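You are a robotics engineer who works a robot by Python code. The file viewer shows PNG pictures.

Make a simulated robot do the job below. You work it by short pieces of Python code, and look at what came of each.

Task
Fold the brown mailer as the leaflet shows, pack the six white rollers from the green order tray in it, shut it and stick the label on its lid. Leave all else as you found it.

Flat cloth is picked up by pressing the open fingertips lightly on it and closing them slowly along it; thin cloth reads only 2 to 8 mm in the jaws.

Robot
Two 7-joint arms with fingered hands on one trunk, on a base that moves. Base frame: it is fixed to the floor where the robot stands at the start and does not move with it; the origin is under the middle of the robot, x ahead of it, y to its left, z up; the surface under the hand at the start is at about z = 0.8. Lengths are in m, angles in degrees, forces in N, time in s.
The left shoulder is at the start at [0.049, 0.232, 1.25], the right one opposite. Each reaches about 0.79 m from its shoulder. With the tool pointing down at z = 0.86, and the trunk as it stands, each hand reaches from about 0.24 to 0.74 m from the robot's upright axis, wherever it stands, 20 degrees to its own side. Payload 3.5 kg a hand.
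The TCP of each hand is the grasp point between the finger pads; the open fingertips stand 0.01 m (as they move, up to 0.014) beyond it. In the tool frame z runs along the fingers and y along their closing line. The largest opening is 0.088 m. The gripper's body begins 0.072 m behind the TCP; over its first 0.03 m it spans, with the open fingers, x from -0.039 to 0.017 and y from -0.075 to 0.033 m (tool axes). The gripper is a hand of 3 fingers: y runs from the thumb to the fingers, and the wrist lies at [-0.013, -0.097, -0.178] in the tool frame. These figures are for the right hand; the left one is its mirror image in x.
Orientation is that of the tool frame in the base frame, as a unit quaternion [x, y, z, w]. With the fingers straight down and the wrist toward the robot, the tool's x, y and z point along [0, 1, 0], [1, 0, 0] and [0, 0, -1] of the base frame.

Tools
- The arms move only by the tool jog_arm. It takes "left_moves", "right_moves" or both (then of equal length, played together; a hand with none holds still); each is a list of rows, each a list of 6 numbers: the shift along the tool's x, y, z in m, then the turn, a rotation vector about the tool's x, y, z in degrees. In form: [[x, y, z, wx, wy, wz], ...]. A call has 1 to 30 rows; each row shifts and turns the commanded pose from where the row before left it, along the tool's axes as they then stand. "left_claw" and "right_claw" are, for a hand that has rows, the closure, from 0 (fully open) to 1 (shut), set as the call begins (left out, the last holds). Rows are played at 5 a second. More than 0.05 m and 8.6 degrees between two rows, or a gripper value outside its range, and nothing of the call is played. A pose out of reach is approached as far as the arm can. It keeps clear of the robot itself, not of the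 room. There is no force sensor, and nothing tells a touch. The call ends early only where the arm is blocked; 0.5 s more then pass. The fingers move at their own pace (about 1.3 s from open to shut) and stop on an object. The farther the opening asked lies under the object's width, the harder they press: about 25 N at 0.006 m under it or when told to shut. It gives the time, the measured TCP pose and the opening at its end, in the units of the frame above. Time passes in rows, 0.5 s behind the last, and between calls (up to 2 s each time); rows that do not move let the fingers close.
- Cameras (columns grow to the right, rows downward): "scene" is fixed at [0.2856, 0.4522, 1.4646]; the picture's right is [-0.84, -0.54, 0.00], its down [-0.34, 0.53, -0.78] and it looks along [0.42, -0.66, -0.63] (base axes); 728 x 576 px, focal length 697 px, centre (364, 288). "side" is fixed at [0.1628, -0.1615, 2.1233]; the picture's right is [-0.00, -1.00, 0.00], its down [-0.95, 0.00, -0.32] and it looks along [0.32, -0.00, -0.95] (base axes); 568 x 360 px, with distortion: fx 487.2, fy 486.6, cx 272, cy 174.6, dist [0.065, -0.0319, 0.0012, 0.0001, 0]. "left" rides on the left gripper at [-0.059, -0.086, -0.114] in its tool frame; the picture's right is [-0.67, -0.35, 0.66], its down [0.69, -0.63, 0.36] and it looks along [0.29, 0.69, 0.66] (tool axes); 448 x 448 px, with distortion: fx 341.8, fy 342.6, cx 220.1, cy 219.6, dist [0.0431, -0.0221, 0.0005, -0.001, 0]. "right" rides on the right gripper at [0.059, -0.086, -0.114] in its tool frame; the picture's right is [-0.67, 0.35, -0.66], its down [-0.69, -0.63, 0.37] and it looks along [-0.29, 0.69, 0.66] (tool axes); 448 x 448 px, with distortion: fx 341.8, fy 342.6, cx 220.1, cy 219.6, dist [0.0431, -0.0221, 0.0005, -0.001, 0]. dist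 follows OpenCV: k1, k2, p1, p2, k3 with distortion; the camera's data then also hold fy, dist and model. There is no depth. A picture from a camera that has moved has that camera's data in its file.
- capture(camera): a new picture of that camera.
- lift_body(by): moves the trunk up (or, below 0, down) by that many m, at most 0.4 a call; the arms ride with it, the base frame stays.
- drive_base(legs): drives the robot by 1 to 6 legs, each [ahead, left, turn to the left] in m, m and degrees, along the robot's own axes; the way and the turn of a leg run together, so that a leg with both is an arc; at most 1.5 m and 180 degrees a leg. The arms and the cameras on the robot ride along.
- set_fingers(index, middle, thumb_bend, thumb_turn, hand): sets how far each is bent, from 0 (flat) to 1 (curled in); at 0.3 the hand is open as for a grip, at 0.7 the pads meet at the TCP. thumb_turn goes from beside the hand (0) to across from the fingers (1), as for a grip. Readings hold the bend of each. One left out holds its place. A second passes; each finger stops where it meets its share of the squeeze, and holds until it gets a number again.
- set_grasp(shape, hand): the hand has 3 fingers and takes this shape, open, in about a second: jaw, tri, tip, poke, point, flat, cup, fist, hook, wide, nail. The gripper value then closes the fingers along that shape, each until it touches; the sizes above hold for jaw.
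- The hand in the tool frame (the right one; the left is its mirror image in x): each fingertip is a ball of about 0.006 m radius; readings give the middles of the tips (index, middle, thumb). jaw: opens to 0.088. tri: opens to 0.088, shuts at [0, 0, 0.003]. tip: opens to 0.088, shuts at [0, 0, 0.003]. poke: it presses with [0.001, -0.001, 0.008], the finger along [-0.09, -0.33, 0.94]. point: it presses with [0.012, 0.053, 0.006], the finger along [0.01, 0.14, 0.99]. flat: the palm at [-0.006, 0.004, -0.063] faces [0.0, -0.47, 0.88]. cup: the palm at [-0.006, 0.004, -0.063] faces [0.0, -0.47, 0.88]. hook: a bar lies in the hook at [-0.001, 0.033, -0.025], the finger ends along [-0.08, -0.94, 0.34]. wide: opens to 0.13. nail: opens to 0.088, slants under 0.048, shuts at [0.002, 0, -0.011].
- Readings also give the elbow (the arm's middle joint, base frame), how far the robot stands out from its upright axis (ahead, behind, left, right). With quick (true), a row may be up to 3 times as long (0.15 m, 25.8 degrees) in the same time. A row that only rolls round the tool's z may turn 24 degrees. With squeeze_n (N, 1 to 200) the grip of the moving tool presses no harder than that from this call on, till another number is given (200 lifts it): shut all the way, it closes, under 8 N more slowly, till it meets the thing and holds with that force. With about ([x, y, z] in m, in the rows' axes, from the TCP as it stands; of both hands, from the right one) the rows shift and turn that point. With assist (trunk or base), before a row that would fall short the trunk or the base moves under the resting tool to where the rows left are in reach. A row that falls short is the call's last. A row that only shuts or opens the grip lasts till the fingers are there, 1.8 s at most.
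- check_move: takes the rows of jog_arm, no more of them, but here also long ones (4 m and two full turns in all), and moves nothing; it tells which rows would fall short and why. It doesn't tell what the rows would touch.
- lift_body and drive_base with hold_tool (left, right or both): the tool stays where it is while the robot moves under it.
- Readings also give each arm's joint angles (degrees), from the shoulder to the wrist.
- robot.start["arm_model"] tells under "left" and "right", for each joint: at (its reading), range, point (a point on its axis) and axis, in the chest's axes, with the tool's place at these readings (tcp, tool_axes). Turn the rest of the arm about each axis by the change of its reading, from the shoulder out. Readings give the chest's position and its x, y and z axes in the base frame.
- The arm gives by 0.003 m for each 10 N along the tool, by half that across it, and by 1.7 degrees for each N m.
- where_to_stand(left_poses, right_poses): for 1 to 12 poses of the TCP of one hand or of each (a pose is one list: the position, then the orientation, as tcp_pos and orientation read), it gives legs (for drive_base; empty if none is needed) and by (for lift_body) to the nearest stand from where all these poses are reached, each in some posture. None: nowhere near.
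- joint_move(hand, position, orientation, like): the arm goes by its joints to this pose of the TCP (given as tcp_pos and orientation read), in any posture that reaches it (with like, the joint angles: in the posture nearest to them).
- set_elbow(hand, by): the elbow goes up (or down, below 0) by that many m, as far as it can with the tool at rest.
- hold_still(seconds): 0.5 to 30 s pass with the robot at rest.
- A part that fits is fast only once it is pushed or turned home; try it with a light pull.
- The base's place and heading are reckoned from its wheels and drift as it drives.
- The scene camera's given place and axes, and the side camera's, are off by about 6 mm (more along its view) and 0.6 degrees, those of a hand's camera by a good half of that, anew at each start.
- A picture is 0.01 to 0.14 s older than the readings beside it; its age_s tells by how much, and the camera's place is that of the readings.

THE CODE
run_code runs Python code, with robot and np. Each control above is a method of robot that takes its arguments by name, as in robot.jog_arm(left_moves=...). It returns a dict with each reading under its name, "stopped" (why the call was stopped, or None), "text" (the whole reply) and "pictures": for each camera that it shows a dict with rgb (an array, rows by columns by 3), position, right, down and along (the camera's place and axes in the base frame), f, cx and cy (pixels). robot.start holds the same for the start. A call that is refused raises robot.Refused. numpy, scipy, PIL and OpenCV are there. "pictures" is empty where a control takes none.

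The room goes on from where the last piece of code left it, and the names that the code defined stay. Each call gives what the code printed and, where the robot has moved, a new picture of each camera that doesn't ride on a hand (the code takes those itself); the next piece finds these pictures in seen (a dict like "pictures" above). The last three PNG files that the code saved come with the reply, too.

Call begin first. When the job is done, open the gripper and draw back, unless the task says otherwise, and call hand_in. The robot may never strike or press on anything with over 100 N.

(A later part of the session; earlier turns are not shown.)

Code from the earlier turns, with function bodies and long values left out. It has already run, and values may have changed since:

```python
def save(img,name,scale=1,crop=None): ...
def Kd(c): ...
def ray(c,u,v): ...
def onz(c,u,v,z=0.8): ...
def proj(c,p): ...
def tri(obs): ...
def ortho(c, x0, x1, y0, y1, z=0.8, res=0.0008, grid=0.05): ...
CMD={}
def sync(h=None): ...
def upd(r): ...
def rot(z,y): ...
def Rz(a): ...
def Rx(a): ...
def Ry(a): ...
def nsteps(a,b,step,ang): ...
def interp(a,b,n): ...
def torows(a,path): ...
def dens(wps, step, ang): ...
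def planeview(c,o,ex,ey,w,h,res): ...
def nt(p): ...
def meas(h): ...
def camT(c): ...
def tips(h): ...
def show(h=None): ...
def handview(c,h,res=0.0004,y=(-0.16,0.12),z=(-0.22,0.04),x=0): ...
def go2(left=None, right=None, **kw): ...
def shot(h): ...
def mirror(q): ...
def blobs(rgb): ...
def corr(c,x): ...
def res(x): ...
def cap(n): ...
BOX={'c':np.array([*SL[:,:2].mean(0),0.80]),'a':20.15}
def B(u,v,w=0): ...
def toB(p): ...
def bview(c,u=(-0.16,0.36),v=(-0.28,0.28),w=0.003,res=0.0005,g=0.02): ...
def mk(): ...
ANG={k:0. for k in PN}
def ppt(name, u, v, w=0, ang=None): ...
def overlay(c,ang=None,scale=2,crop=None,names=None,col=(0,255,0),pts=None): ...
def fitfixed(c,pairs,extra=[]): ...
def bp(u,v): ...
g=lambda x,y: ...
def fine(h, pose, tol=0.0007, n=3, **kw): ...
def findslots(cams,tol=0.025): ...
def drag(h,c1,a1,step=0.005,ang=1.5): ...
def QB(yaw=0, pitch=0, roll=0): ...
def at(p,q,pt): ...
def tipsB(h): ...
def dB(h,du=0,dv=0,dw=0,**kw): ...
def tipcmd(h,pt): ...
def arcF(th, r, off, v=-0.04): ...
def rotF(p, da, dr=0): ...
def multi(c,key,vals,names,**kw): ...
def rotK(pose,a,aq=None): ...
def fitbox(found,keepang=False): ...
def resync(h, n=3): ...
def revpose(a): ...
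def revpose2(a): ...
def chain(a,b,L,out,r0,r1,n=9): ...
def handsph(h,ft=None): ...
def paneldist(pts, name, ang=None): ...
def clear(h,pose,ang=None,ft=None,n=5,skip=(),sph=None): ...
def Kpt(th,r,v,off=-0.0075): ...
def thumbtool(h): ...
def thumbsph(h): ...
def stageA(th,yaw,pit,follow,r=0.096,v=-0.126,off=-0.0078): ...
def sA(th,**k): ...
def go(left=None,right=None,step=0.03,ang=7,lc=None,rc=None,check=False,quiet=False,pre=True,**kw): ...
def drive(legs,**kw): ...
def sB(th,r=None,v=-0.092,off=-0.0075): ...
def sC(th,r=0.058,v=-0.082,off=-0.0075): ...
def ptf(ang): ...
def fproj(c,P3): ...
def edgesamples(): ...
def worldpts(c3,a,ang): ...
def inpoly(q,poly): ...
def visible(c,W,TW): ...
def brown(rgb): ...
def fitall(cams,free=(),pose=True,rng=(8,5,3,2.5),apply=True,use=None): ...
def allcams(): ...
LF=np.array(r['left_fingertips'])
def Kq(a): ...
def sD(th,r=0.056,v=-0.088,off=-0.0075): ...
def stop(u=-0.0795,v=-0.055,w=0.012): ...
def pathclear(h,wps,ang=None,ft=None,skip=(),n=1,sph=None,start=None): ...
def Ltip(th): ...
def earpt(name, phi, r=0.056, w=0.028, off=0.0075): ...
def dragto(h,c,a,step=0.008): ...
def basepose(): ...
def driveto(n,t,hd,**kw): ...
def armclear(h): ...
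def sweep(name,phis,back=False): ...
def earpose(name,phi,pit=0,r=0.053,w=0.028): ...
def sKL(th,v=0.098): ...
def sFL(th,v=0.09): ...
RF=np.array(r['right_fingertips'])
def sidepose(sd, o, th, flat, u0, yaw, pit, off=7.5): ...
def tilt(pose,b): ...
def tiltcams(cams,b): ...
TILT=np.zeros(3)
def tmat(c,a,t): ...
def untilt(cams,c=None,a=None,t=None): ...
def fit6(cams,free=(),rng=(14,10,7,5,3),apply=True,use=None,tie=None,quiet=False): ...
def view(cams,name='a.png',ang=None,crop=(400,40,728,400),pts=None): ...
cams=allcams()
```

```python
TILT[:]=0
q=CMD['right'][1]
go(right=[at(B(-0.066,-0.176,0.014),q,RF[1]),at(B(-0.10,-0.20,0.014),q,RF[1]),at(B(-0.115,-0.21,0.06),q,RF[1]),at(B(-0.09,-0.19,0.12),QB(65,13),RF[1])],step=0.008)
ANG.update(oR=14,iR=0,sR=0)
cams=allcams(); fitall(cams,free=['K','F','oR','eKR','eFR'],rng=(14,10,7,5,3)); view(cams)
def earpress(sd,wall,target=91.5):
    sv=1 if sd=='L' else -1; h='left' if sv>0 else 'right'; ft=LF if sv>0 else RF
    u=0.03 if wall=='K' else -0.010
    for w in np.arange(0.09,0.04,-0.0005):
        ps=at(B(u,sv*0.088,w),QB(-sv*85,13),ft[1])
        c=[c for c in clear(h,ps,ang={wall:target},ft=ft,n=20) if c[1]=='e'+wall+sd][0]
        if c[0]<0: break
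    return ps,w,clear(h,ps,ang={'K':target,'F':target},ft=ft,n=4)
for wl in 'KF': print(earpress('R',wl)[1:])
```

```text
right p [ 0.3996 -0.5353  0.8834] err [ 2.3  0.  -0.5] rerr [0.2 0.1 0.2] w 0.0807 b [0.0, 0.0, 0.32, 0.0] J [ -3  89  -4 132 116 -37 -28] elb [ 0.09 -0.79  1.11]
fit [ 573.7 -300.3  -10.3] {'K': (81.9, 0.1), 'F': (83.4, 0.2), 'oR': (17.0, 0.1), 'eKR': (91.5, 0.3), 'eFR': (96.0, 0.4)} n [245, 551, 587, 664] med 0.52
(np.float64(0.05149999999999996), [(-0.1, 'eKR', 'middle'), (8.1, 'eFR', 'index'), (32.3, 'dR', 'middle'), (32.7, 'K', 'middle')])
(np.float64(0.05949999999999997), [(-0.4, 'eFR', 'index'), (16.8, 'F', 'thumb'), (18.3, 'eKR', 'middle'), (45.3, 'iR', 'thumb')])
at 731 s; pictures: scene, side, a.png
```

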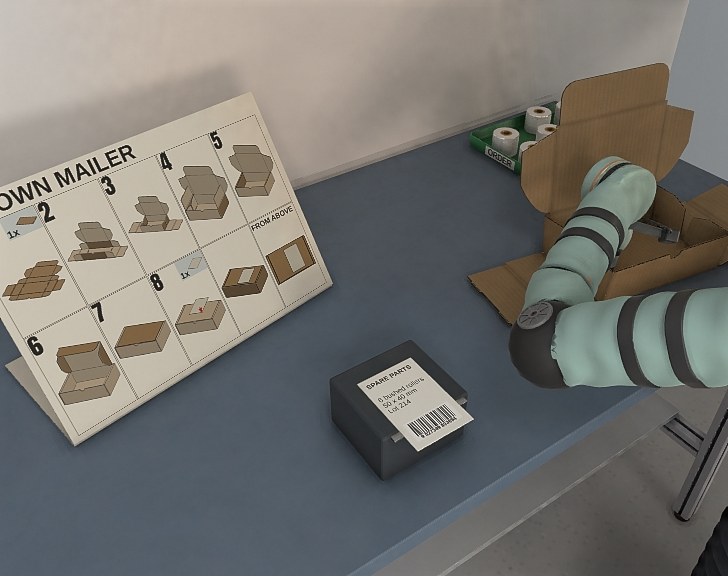

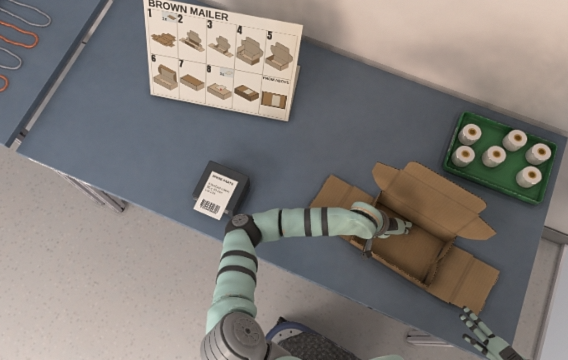

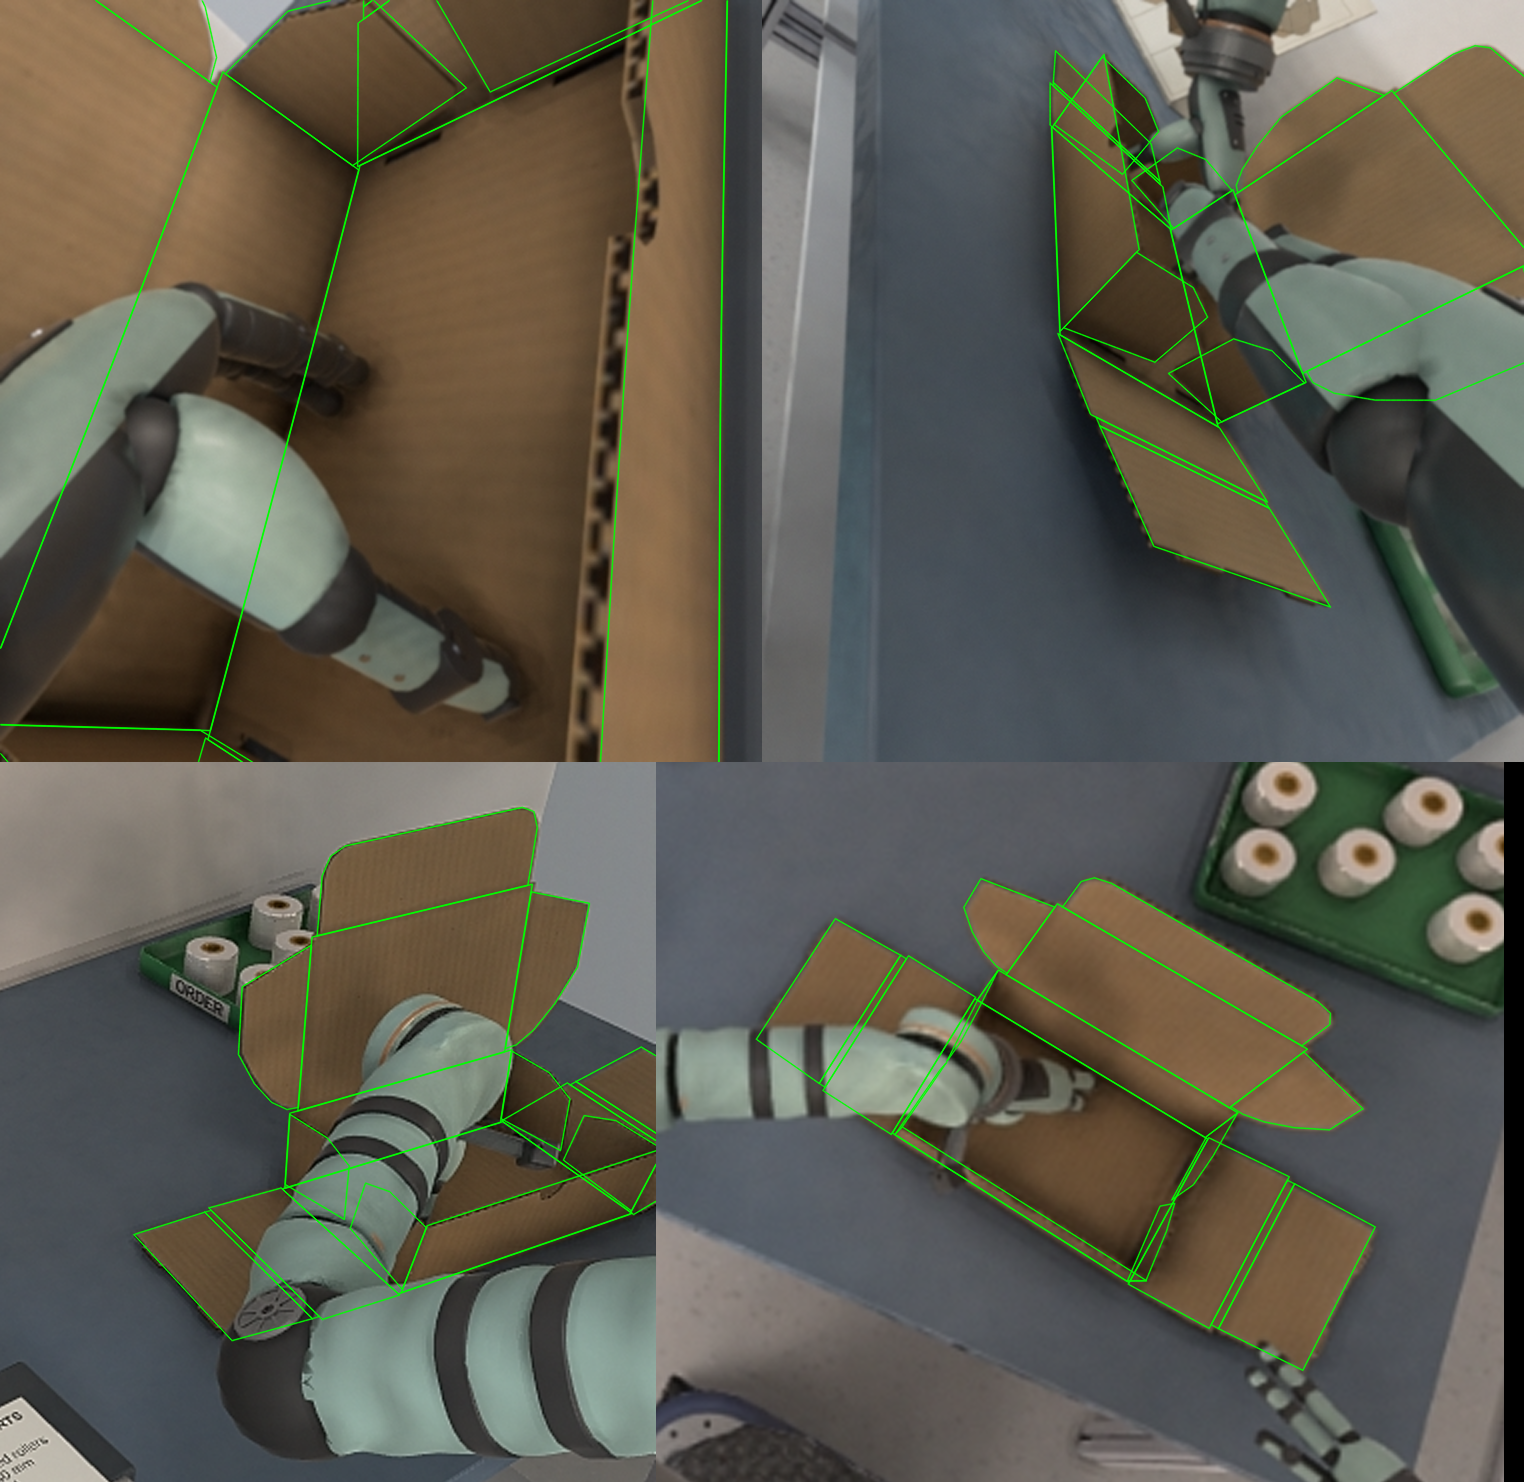

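```python
qE=QB(85,13)
go(right=[at(B(0.0,-0.12,0.11),qE,RF[1]),at(B(0.03,-0.088,0.088),qE,RF[1])],step=0.02); resync('right'); print(armclear('right'))
go(right=[at(B(0.029,-0.088,0.057),qE,RF[1])],step=0.004)
ANG['K']=90
cams=allcams(); fitall(cams,free=['K','F','eKR','eFR'],rng=(10,7,5,3))
go(right=[at(B(0.029,-0.088,0.08),qE,RF[1]),at(B(-0.011,-0.088,0.08),qE,RF[1])],step=0.008)
go(right=[at(B(-0.010,-0.088,0.054),qE,RF[1])],step=0.004)
go(right=[at(B(-0.010,-0.088,0.085),qE,RF[1]),at(B(-0.010,-0.17,0.11),qE,RF[1])],step=0.012)
ANG['F']=88;ANG['K']=88
cams=allcams(); fitall(cams,free=['K','F','oR','eKR','eFR'],rng=(10,7,5,3)); view(cams)
```

```text
right p [ 0.557  -0.4686  0.8489] err [ 0.4  2.1 -3. ] rerr [0.1 0.  0.1] w 0.0807 b [0.0, 0.0, 0.32, 0.0] J [ 47  56 -36  93 124 -71 -35] elb [ 0.27 -0.72  0.99]
{'disp': 691, 'table': 142, 'leaflet': 685, 'tray': 263}
right p [ 0.5566 -0.472   0.8239] err [ 1.  -1.5  3. ] rerr [ 0.4 -0.2  0.1] w 0.0807 b [0.0, 0.0, 0.32, 0.0] J [ 44  54 -35  90 123 -71 -39] elb [ 0.27 -0.71  0.98]
fit [ 573.4 -300.    -9.9] {'K': (85.5, 0.1), 'F': (83.7, 0.2), 'eKR': (91.5, 0.4), 'eFR': (95.8, 0.5)} n [232, 254, 465, 582] med 0.6
right p [ 0.517  -0.4655  0.8466] err [ 0.4 -2.3  2.7] rerr [ 0.  -0.2 -0.1] w 0.0807 b [0.0, 0.0, 0.32, 0.0] J [ 40  60 -34 104 120 -67 -32] elb [ 0.24 -0.74  0.99]
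right p [ 0.5179 -0.4652  0.821 ] err [ 0.3 -1.8  3.1] rerr [ 0.6  0.1 -0.1] w 0.0002 b [0.0, 0.0, 0.32, 0.0] J [ 39  57 -34 101 119 -66 -36] elb [ 0.24 -0.73  0.98]
right p [ 0.5028 -0.5456  0.8757] err [-0.7 -1.4  1.8] rerr [ 0.1 -0.1 -0. ] w 0.0002 b [0.0, 0.0, 0.32, 0.0] J [ 35  69 -26 101 136 -74 -41] elb [ 0.2  -0.76  1.02]
fit [ 573.9 -300.6  -10.3] {'K': (84.0, 0.1), 'F': (84.8, 0.2), 'oR': (17.3, 0.1), 'eKR': (84.8, 0.3), 'eFR': (92.7, 0.5)} n [230, 510, 590, 703] med 0.58
at 749 s; pictures: scene, side, a.png
```

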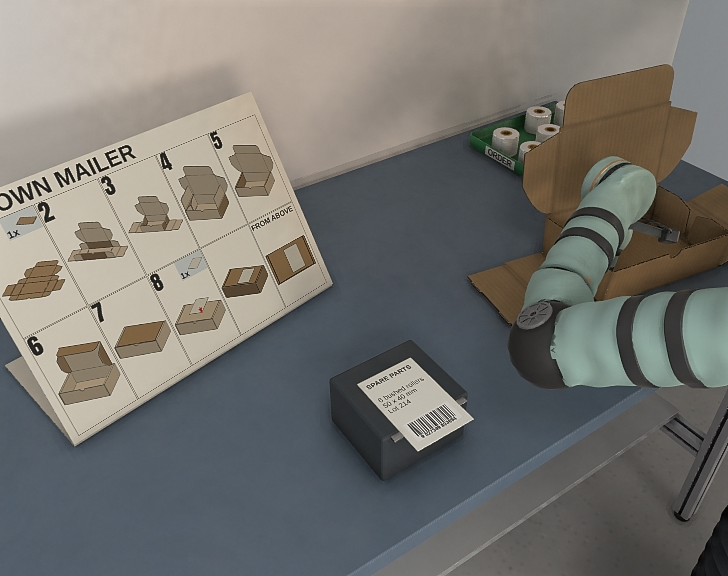

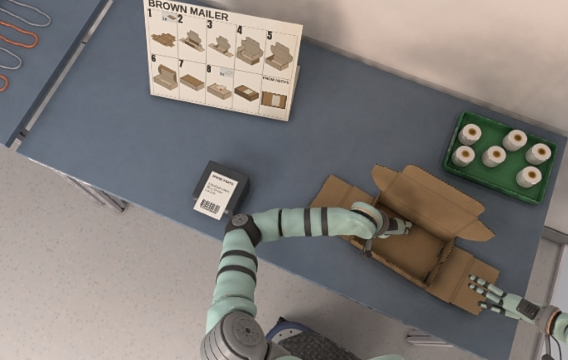

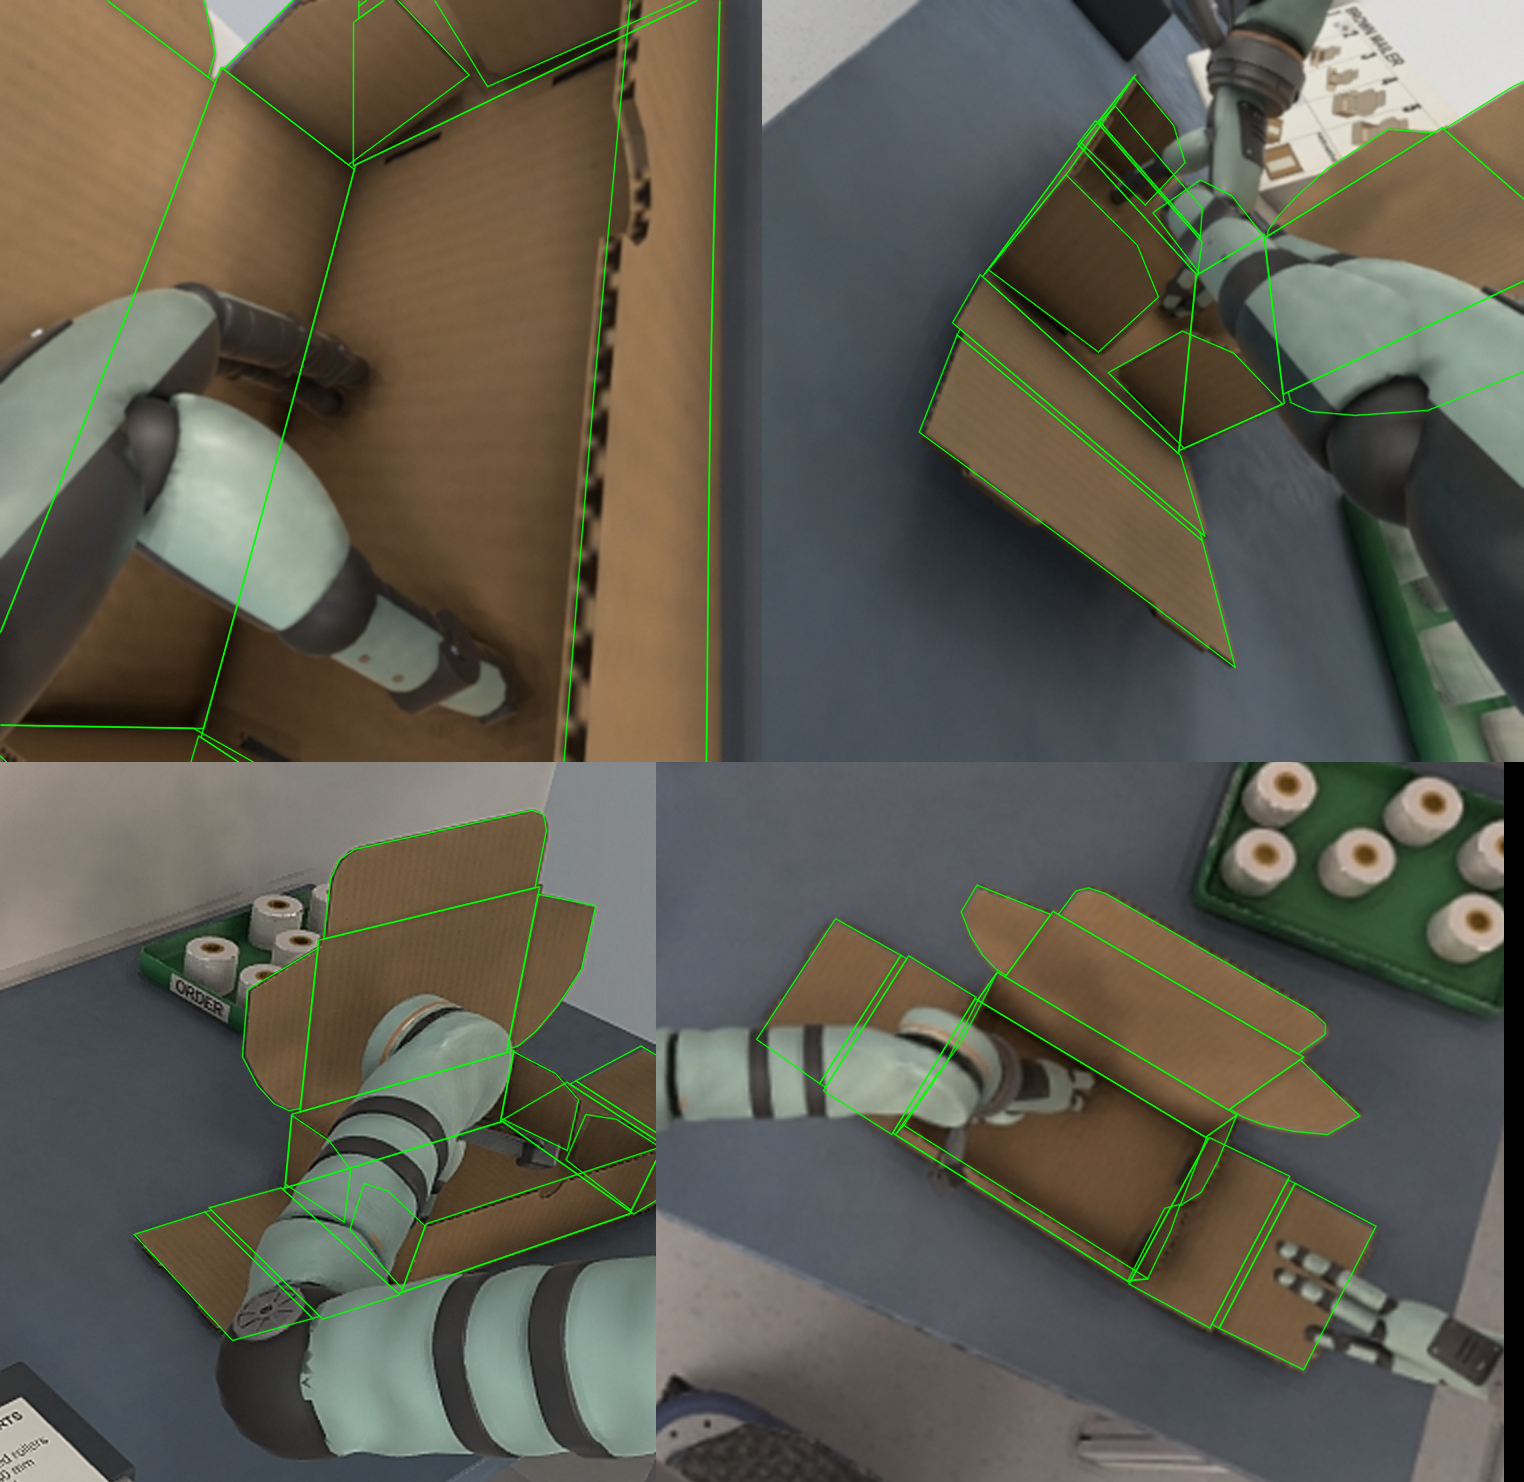

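```python
RP=[(20,3,13),(30,10,13),(45,15,10),(60,18,8),(75,20,5),(84,21,5),(91,22,5),(91,35,5),(91,50,3),(91,65,0),(91,80,-3),(91,95,-6)]
def rp(sd,k): o,th,pit=RP[k]; return sidepose(sd,o,th,232,0.005,84,pit)
for k in range(len(RP)):
    ps,ang=rp('R',k); print(RP[k],np.round(toB(ps[0]+ps[1].apply(RF[1]))*1000),clear('right',ps,ang=ang,ft=RF,n=2))
qE=QB(84,13)
pre=[at(B(0.005,-0.275,0.10),qE,RF[1]),at(B(0.005,-0.275,0.02),qE,RF[1]),at(B(0.005,-0.232,0.018),qE,RF[1])]
print(pathclear('right',pre,n=2,ft=RF))
assert go(right=pre+[rp('R',k)[0] for k in range(len(RP))],check=True)
go(right=pre[:2],step=0.02); resync('right'); print(armclear('right'))
go(right=pre[2],step=0.008)
go(right=[rp('R',k)[0] for k in range(6)],step=0.008,ang=3)
ANG.update(oR=84,sR=10,iR=10)
cams=allcams(); fit6(cams,free=['K','F','oR','iR','eKR','eFR'],rng=(10,7,5,3),tie={'sR':'iR'}); view(cams)
```

```text
(20, 3, 13) [   5. -227.   38.] [(-6.8, 'iR', 'middle'), (31.6, 'table', 'middle')]
(30, 10, 13) [   5. -216.   62.] [(-2.7, 'iR', 'middle'), (38.1, 'sR', 'middle')]
(45, 15, 10) [   5. -194.   90.] [(0.0, 'iR', 'middle'), (38.1, 'sR', 'middle')]
(60, 18, 8) [   5. -166.  109.] [(0.0, 'iR', 'middle'), (38.1, 'sR', 'middle')]
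(75, 20, 5) [   5. -134.  119.] [(-0.0, 'iR', 'middle'), (38.1, 'sR', 'middle')]
(84, 21, 5) [   5. -115.  121.] [(-0.0, 'iR', 'middle'), (38.1, 'sR', 'middle')]
(91, 22, 5) [  5. -99. 120.] [(-0.0, 'iR', 'middle'), (38.1, 'sR', 'middle')]
(91, 35, 5) [  5. -89. 116.] [(-0.0, 'iR', 'middle'), (38.1, 'sR', 'middle')]
(91, 50, 3) [  5. -78. 110.] [(-0.0, 'iR', 'middle'), (37.8, 'sR', 'index')]
(91, 65, 0) [  5. -70. 100.] [(0.0, 'iR', 'middle'), (36.3, 'sR', 'index')]
(91, 80, -3) [  5. -64.  89.] [(-0.0, 'iR', 'middle'), (32.8, 'sR', 'thumb')]
(91, 95, -6) [  5. -61.  77.] [(-0.0, 'iR', 'middle'), (24.4, 'sR', 'thumb')]
[[(51.7, 'iR', 'middle'), (95.8, 'table', 'middle')], [(13.8, 'table', 'middle'), (29.2, 'iR', 'middle')], [(1.0, 'iR', 'middle'), (11.8, 'table', 'middle')]]
24 rows: every row is in reach
right p [ 0.4959 -0.6509  0.7842] err [-1.8 -0.8  0.3] rerr [ 0.5 -0.1 -0.1] w 0.0002 b [0.0, 0.0, 0.32, 0.0] J [ 28  65 -23  77 144 -85 -62] elb [ 0.19 -0.76  0.99]
{'disp': 851, 'table': 139, 'leaflet': 877, 'tray': 334}
right p [ 0.5074 -0.6085  0.7825] err [ 2.  -0.8  0.6] rerr [-0.3 -0.1 -0.2] w 0.0002 b [0.0, 0.0, 0.32, 0.0] J [ 30  62 -25  83 137 -79 -58] elb [ 0.2  -0.75  0.98]
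right p [ 0.5263 -0.4951  0.8969] err [ 1.2  1.3 -0. ] rerr [-0.2 -0.1 -0. ] w 0.0002 b [0.0, 0.01, 0.32, 0.0] J [ 50  66 -35 104 124 -76 -22] elb [ 0.26 -0.75  1.04]
fit6 [ 573.4 -300.6  -10.1    0.3   -0.6   -0.9] {'K': (83.1, 0.1), 'F': (85.6, 0.2), 'oR': (87.8, 0.2), 'iR': (6.1, 0.3), 'eKR': (90.1, 0.3), 'eFR': (88.8, 0.4)} n [250, 316, 646, 748] med 0.47
at 763 s; pictures: scene, side, a.png
```

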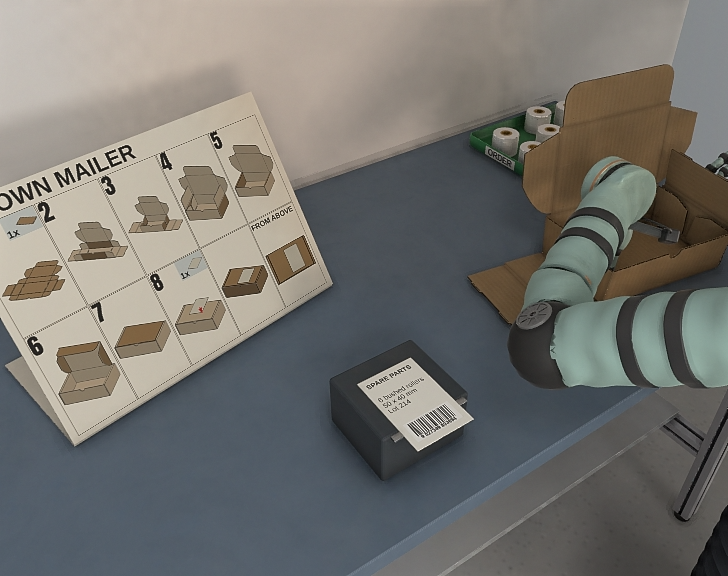

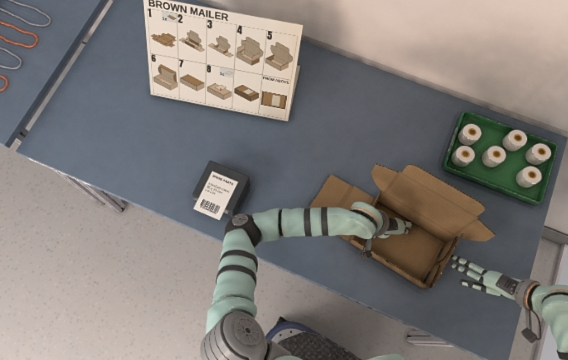

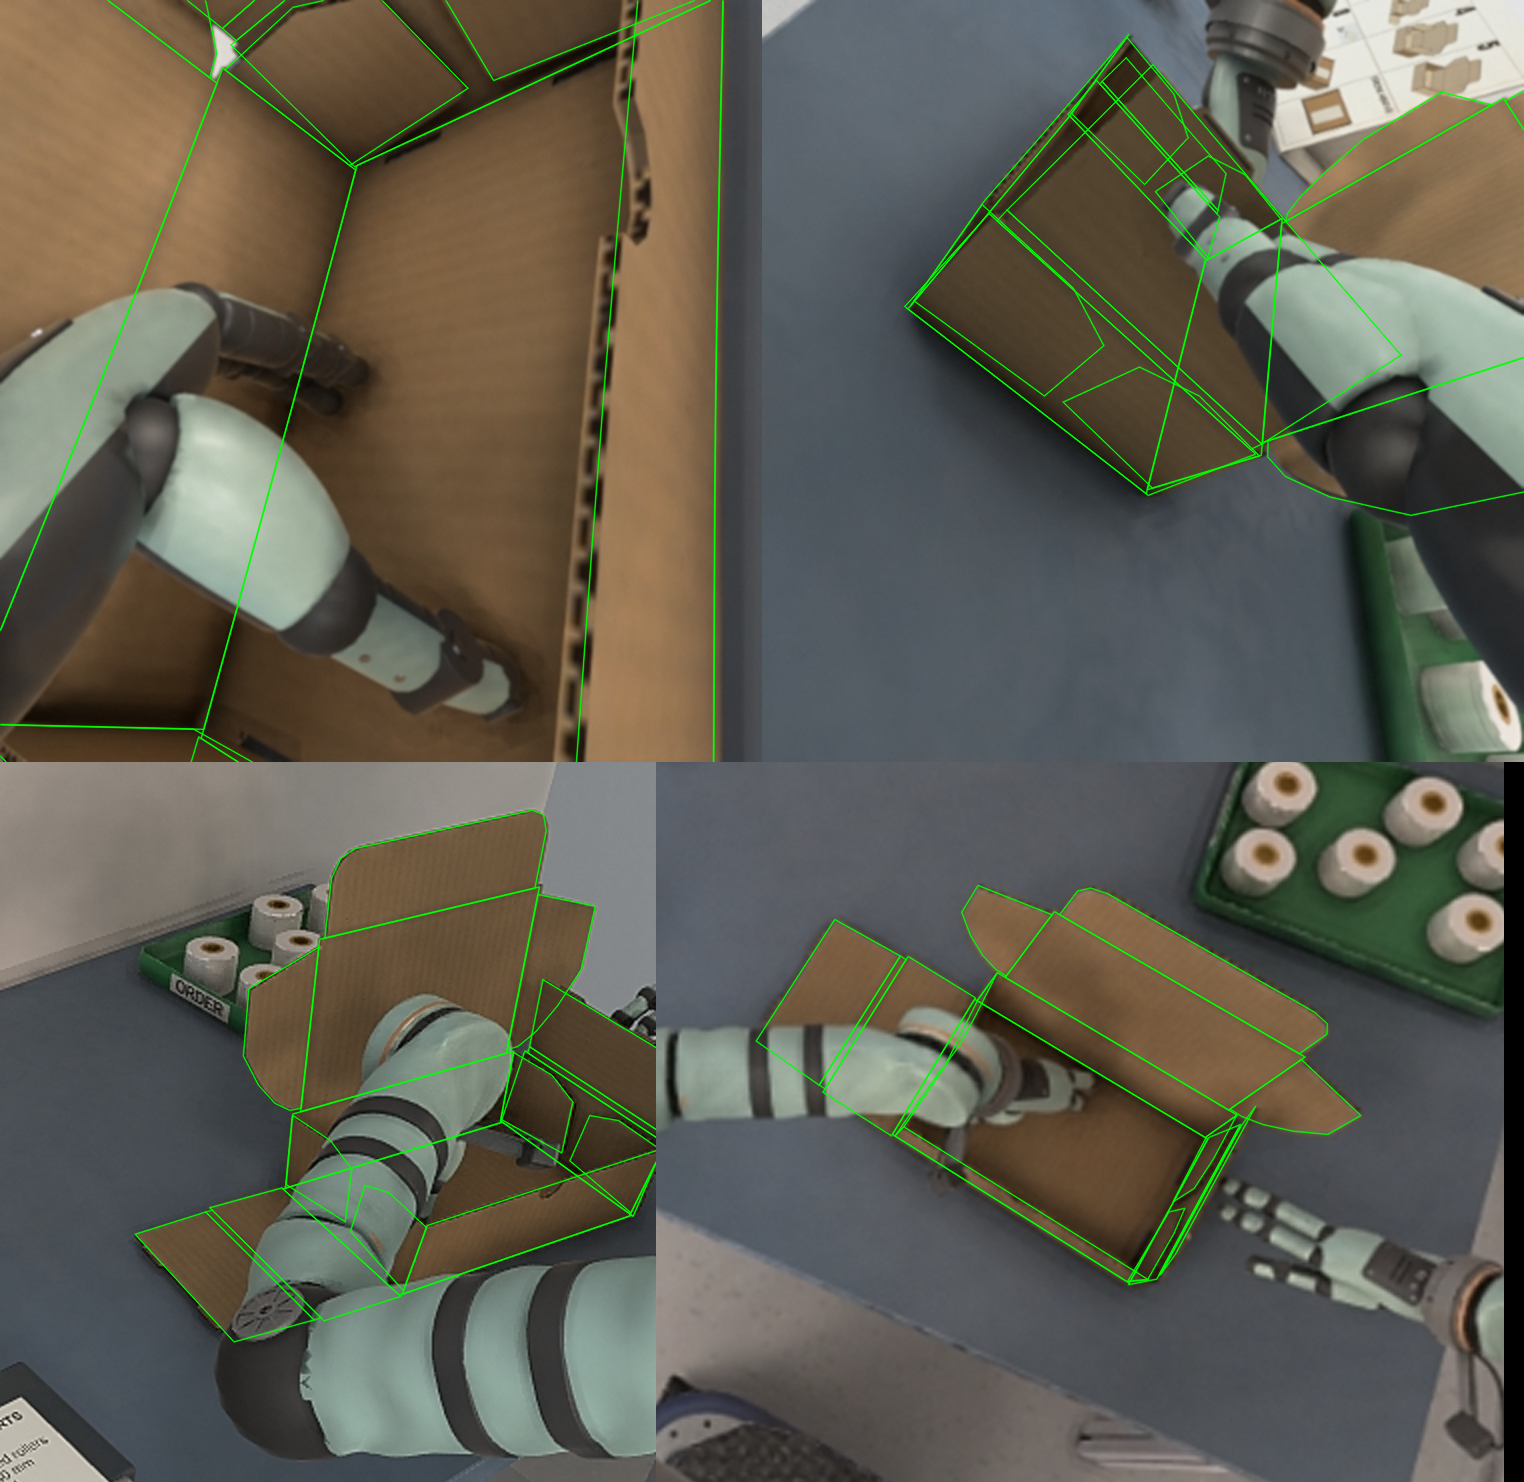

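```python
TILT[:]=0
go(right=[rp('R',k)[0] for k in range(6,10)],step=0.006,ang=3)
ANG.update(oR=92,sR=30,iR=30)
cams=allcams(); fit6(cams,free=['K','F','oR','sR','iR','eKR','eFR'],rng=(10,7,5,3)); view(cams)
```

```text
right p [ 0.5337 -0.4532  0.8841] err [1.1 1.  0.3] rerr [-0.1 -0.   0. ] w 0.0002 b [0.0, 0.0, 0.32, 0.0] J [ 56  60 -42 104 116 -78 -12] elb [ 0.29 -0.72  1.03]
fit6 [ 572.9 -300.2  -10.2    0.3   -0.4   -0.1] {'K': (83.2, 0.1), 'F': (84.8, 0.2), 'oR': (89.0, 0.2), 'sR': (90.7, 3.5), 'iR': (-33.1, 3.7), 'eKR': (81.1, 0.5), 'eFR': (98.4, 0.6)} n [248, 330, 655, 628] med 0.46
at 768 s; pictures: scene, side, a.png
```

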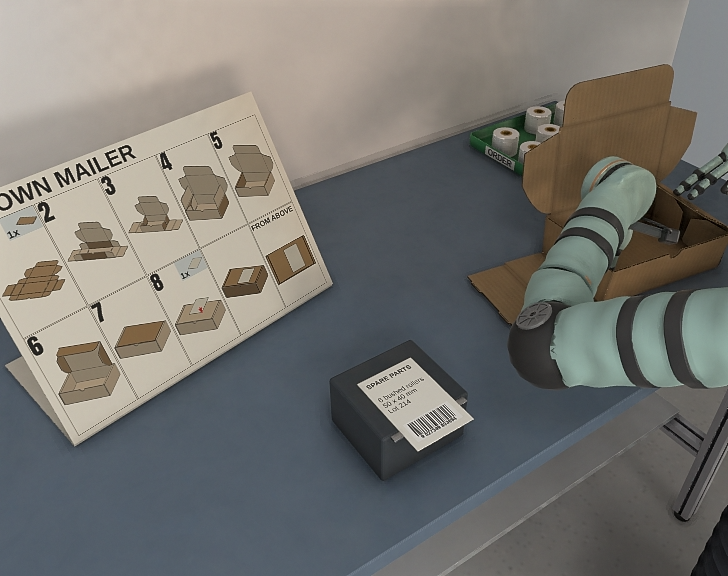

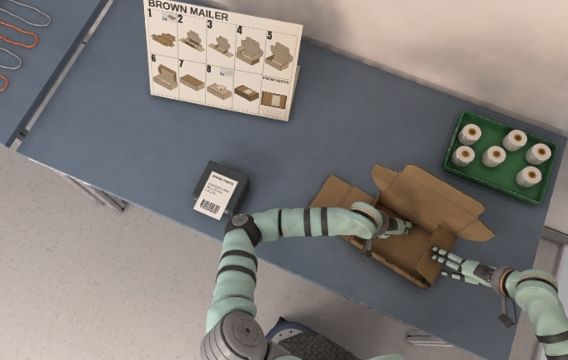

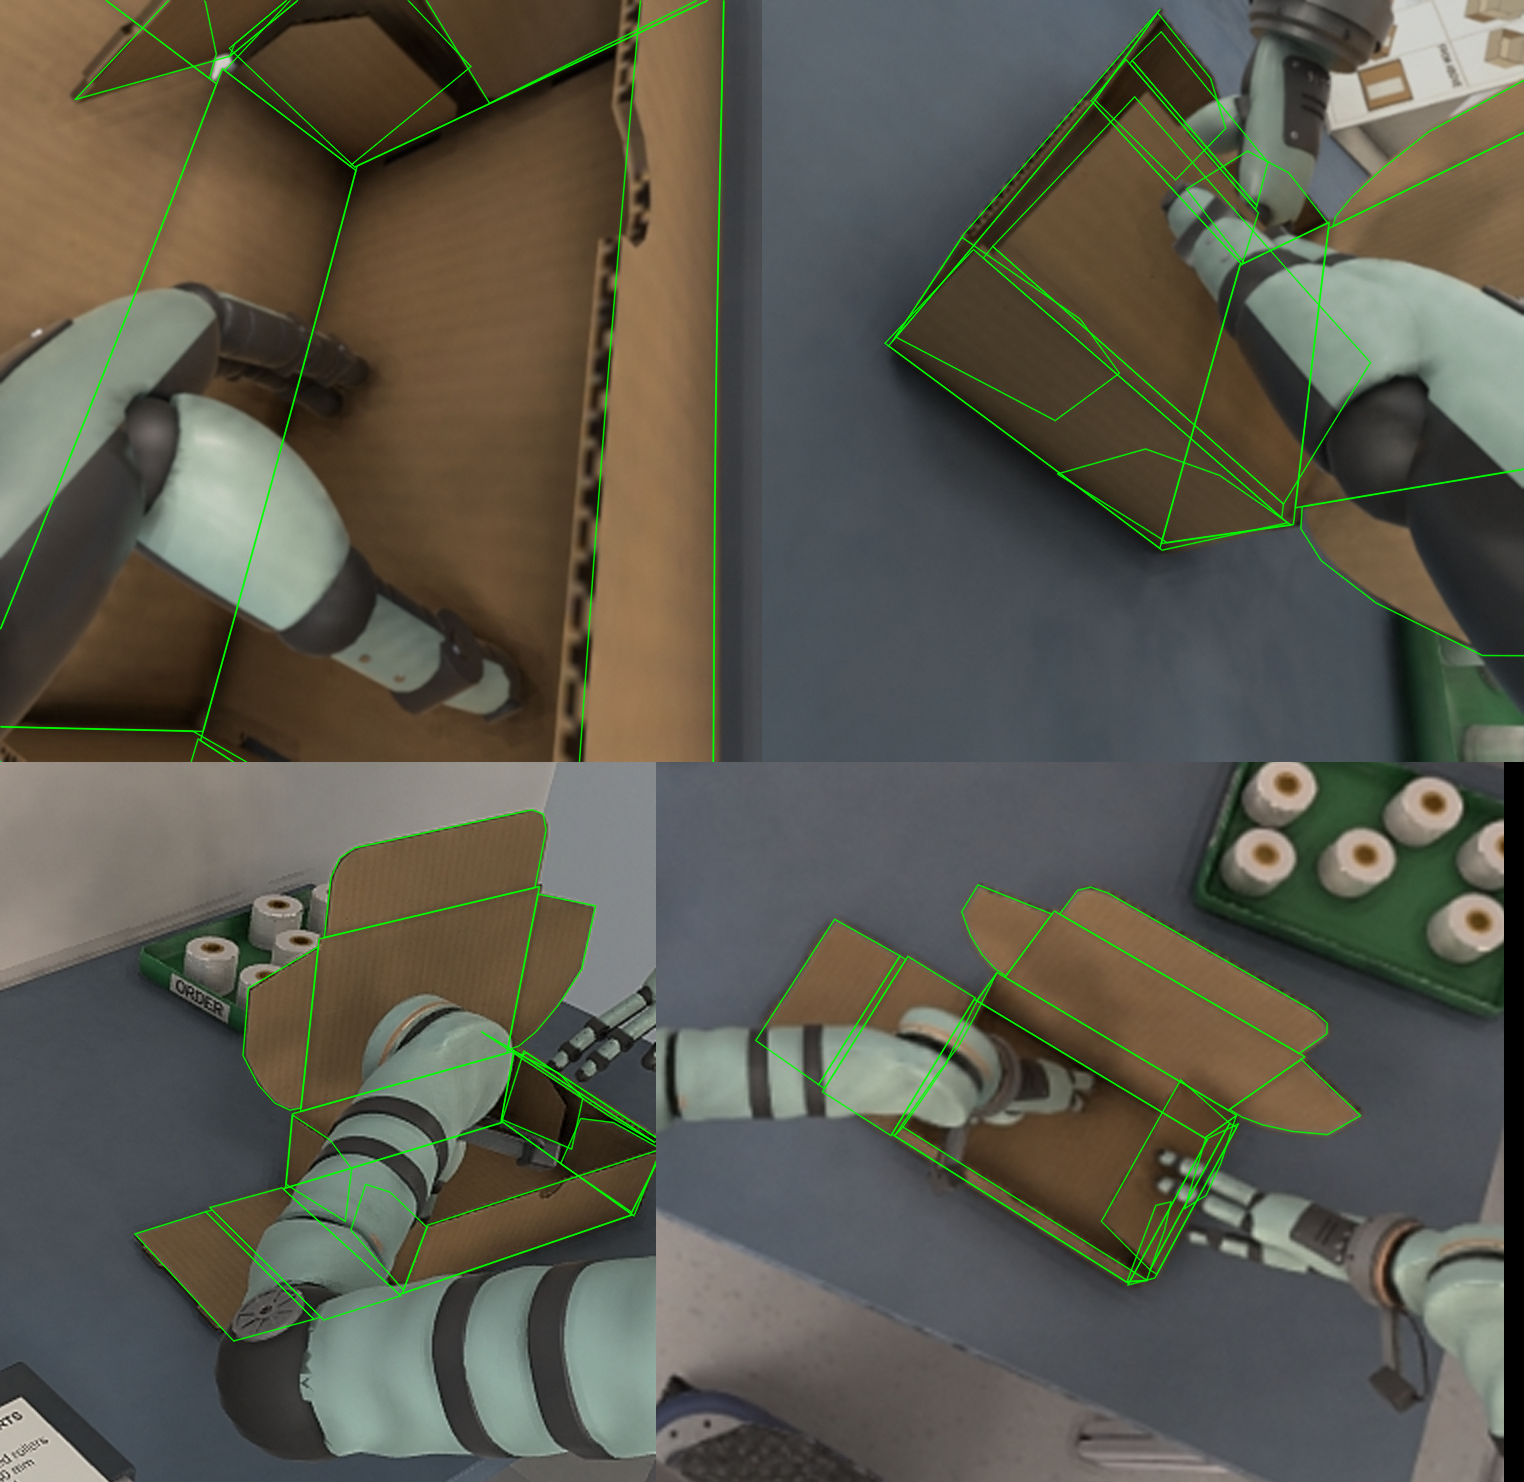

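```python
TILT[:]=0; ANG.update(eKR=93,eFR=95)
RP+= [(91,108,-10),(91,118,-14)]
for k in (12,13):
    ps,ang=rp('R',k); print(RP[k],clear('right',ps,ang=ang,ft=RF,n=3))
go(right=[rp('R',k)[0] for k in range(10,14)],step=0.006,ang=3)
ANG.update(oR=88,sR=56,iR=56)
cams=allcams(); fit6(cams,free=['K','F','oR','iR'],rng=(10,7,5,3),tie={'sR':'iR'}); view(cams); TILT[:]=0
```

```text
(91, 108, -10) [(-0.0, 'iR', 'middle'), (18.0, 'sR', 'thumb'), (22.9, 'oR', 'thumb')]
(91, 118, -14) [(-0.0, 'iR', 'middle'), (13.7, 'sR', 'thumb'), (18.4, 'oR', 'thumb')]
right p [ 0.5345 -0.448   0.8655] err [1.8 0.2 1.9] rerr [-0.   0.   0.1] w 0.0002 b [0.0, 0.0, 0.32, 0.0] J [ 65  56 -53 102 111 -87   0] elb [ 0.33 -0.7   1.05]
fit6 [ 573.1 -300.   -10.2    0.2   -0.6    0.3] {'K': (83.2, 0.1), 'F': (85.1, 0.2), 'oR': (90.1, 0.2), 'iR': (56.4, 0.2)} n [168, 289, 579, 639] med 0.44
at 773 s; pictures: scene, side, a.png
```

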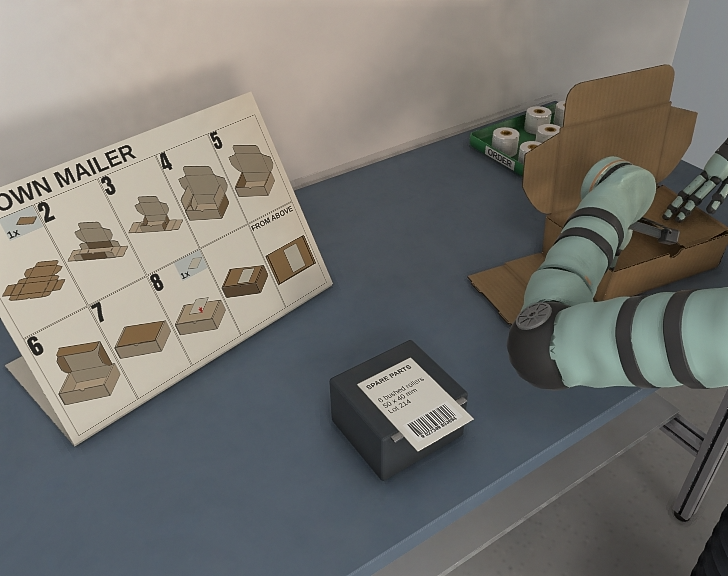

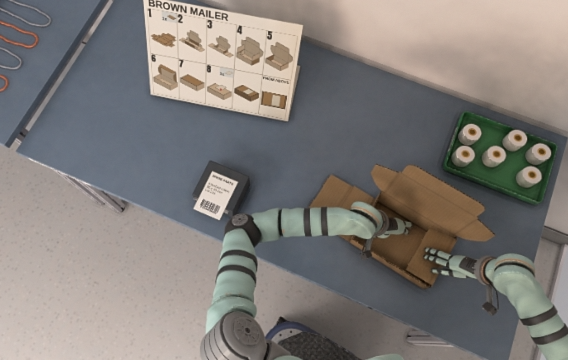

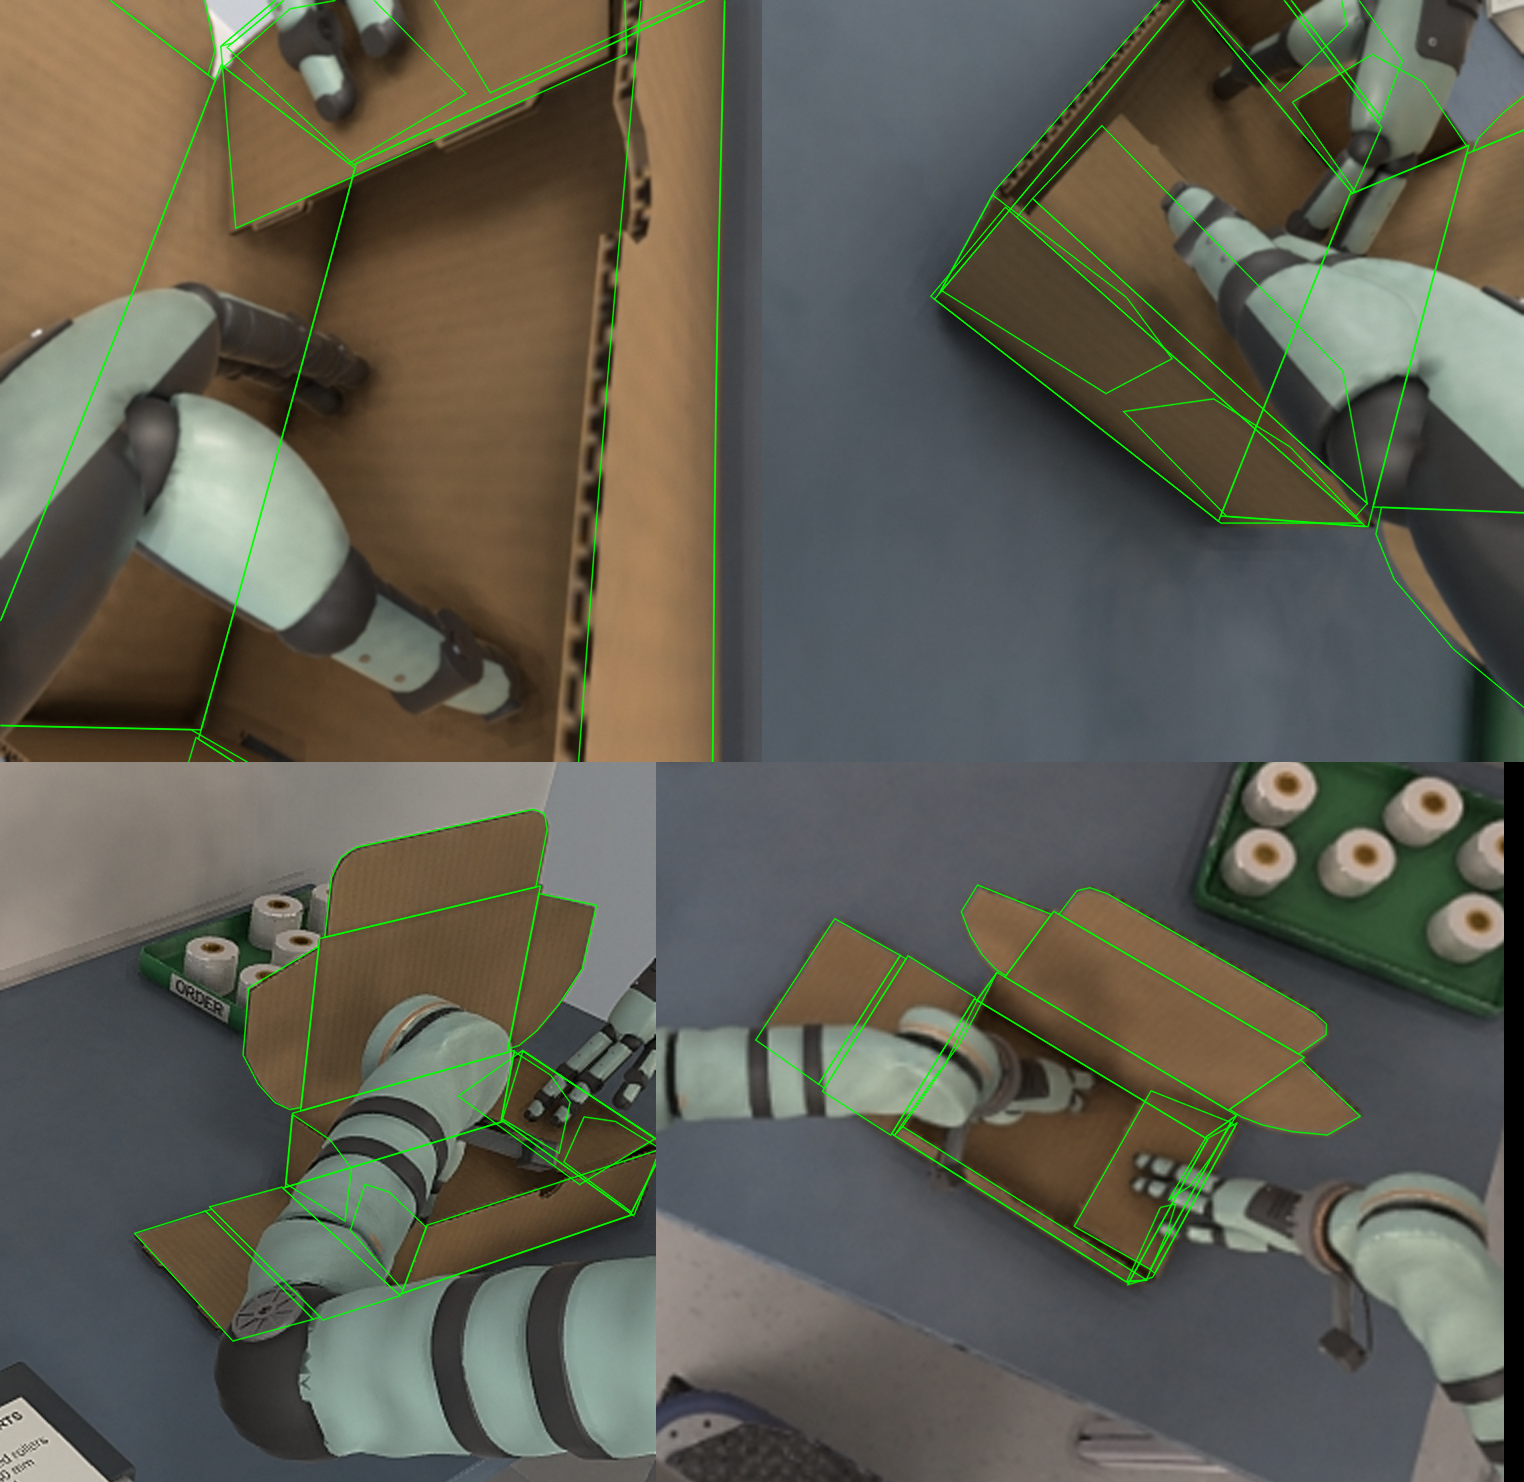

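```python
go(right=[rp('R',k)[0] for k in (12,11,10,9,8,7,6,5,4)],step=0.01,ang=4)
go(right=[at(B(0.0,-0.17,0.16),QB(84,5),RF[1])],step=0.02)
ANG.update(oR=63,sR=34,iR=34)
cams=allcams(); 
for i in range(2): fit6(cams,free=['K','F','oR','iR','eKR','eFR'],rng=(16,10,7,5,3),tie={'sR':'iR'})
view(cams); TILT[:]=0
```

```text
right p [ 0.5195 -0.5135  0.8971] err [-1.3  1.6  2. ] rerr [-0.3  0.3  0.1] w 0.0002 b [0.0, 0.0, 0.32, 0.0] J [ 48  68 -34 104 127 -77 -24] elb [ 0.25 -0.75  1.04]
right p [ 0.5096 -0.5494  0.936 ] err [-0.  -0.1  0.1] rerr [-0.3  0.2  0.2] w 0.0002 b [0.0, 0.0, 0.32, 0.0] J [ 47  75 -30 104 136 -81 -26] elb [ 0.23 -0.77  1.08]
fit6 [ 572.6 -299.7  -10.1    0.3   -0.3    0.8] {'K': (84.3, 0.1), 'F': (85.6, 0.2), 'oR': (65.3, 0.2), 'iR': (37.9, 0.2), 'eKR': (91.4, 0.4), 'eFR': (91.0, 0.5)} n [244, 308, 675, 636] med 0.45
fit6 [ 572.6 -299.7  -10.1    0.3   -0.3    0.7] {'K': (84.2, 0.1), 'F': (85.7, 0.2), 'oR': (64.6, 0.2), 'iR': (38.5, 0.2), 'eKR': (91.3, 0.4), 'eFR': (90.8, 0.5)} n [244, 324, 674, 635] med 0.44
at 780 s; pictures: scene, side, a.png
```

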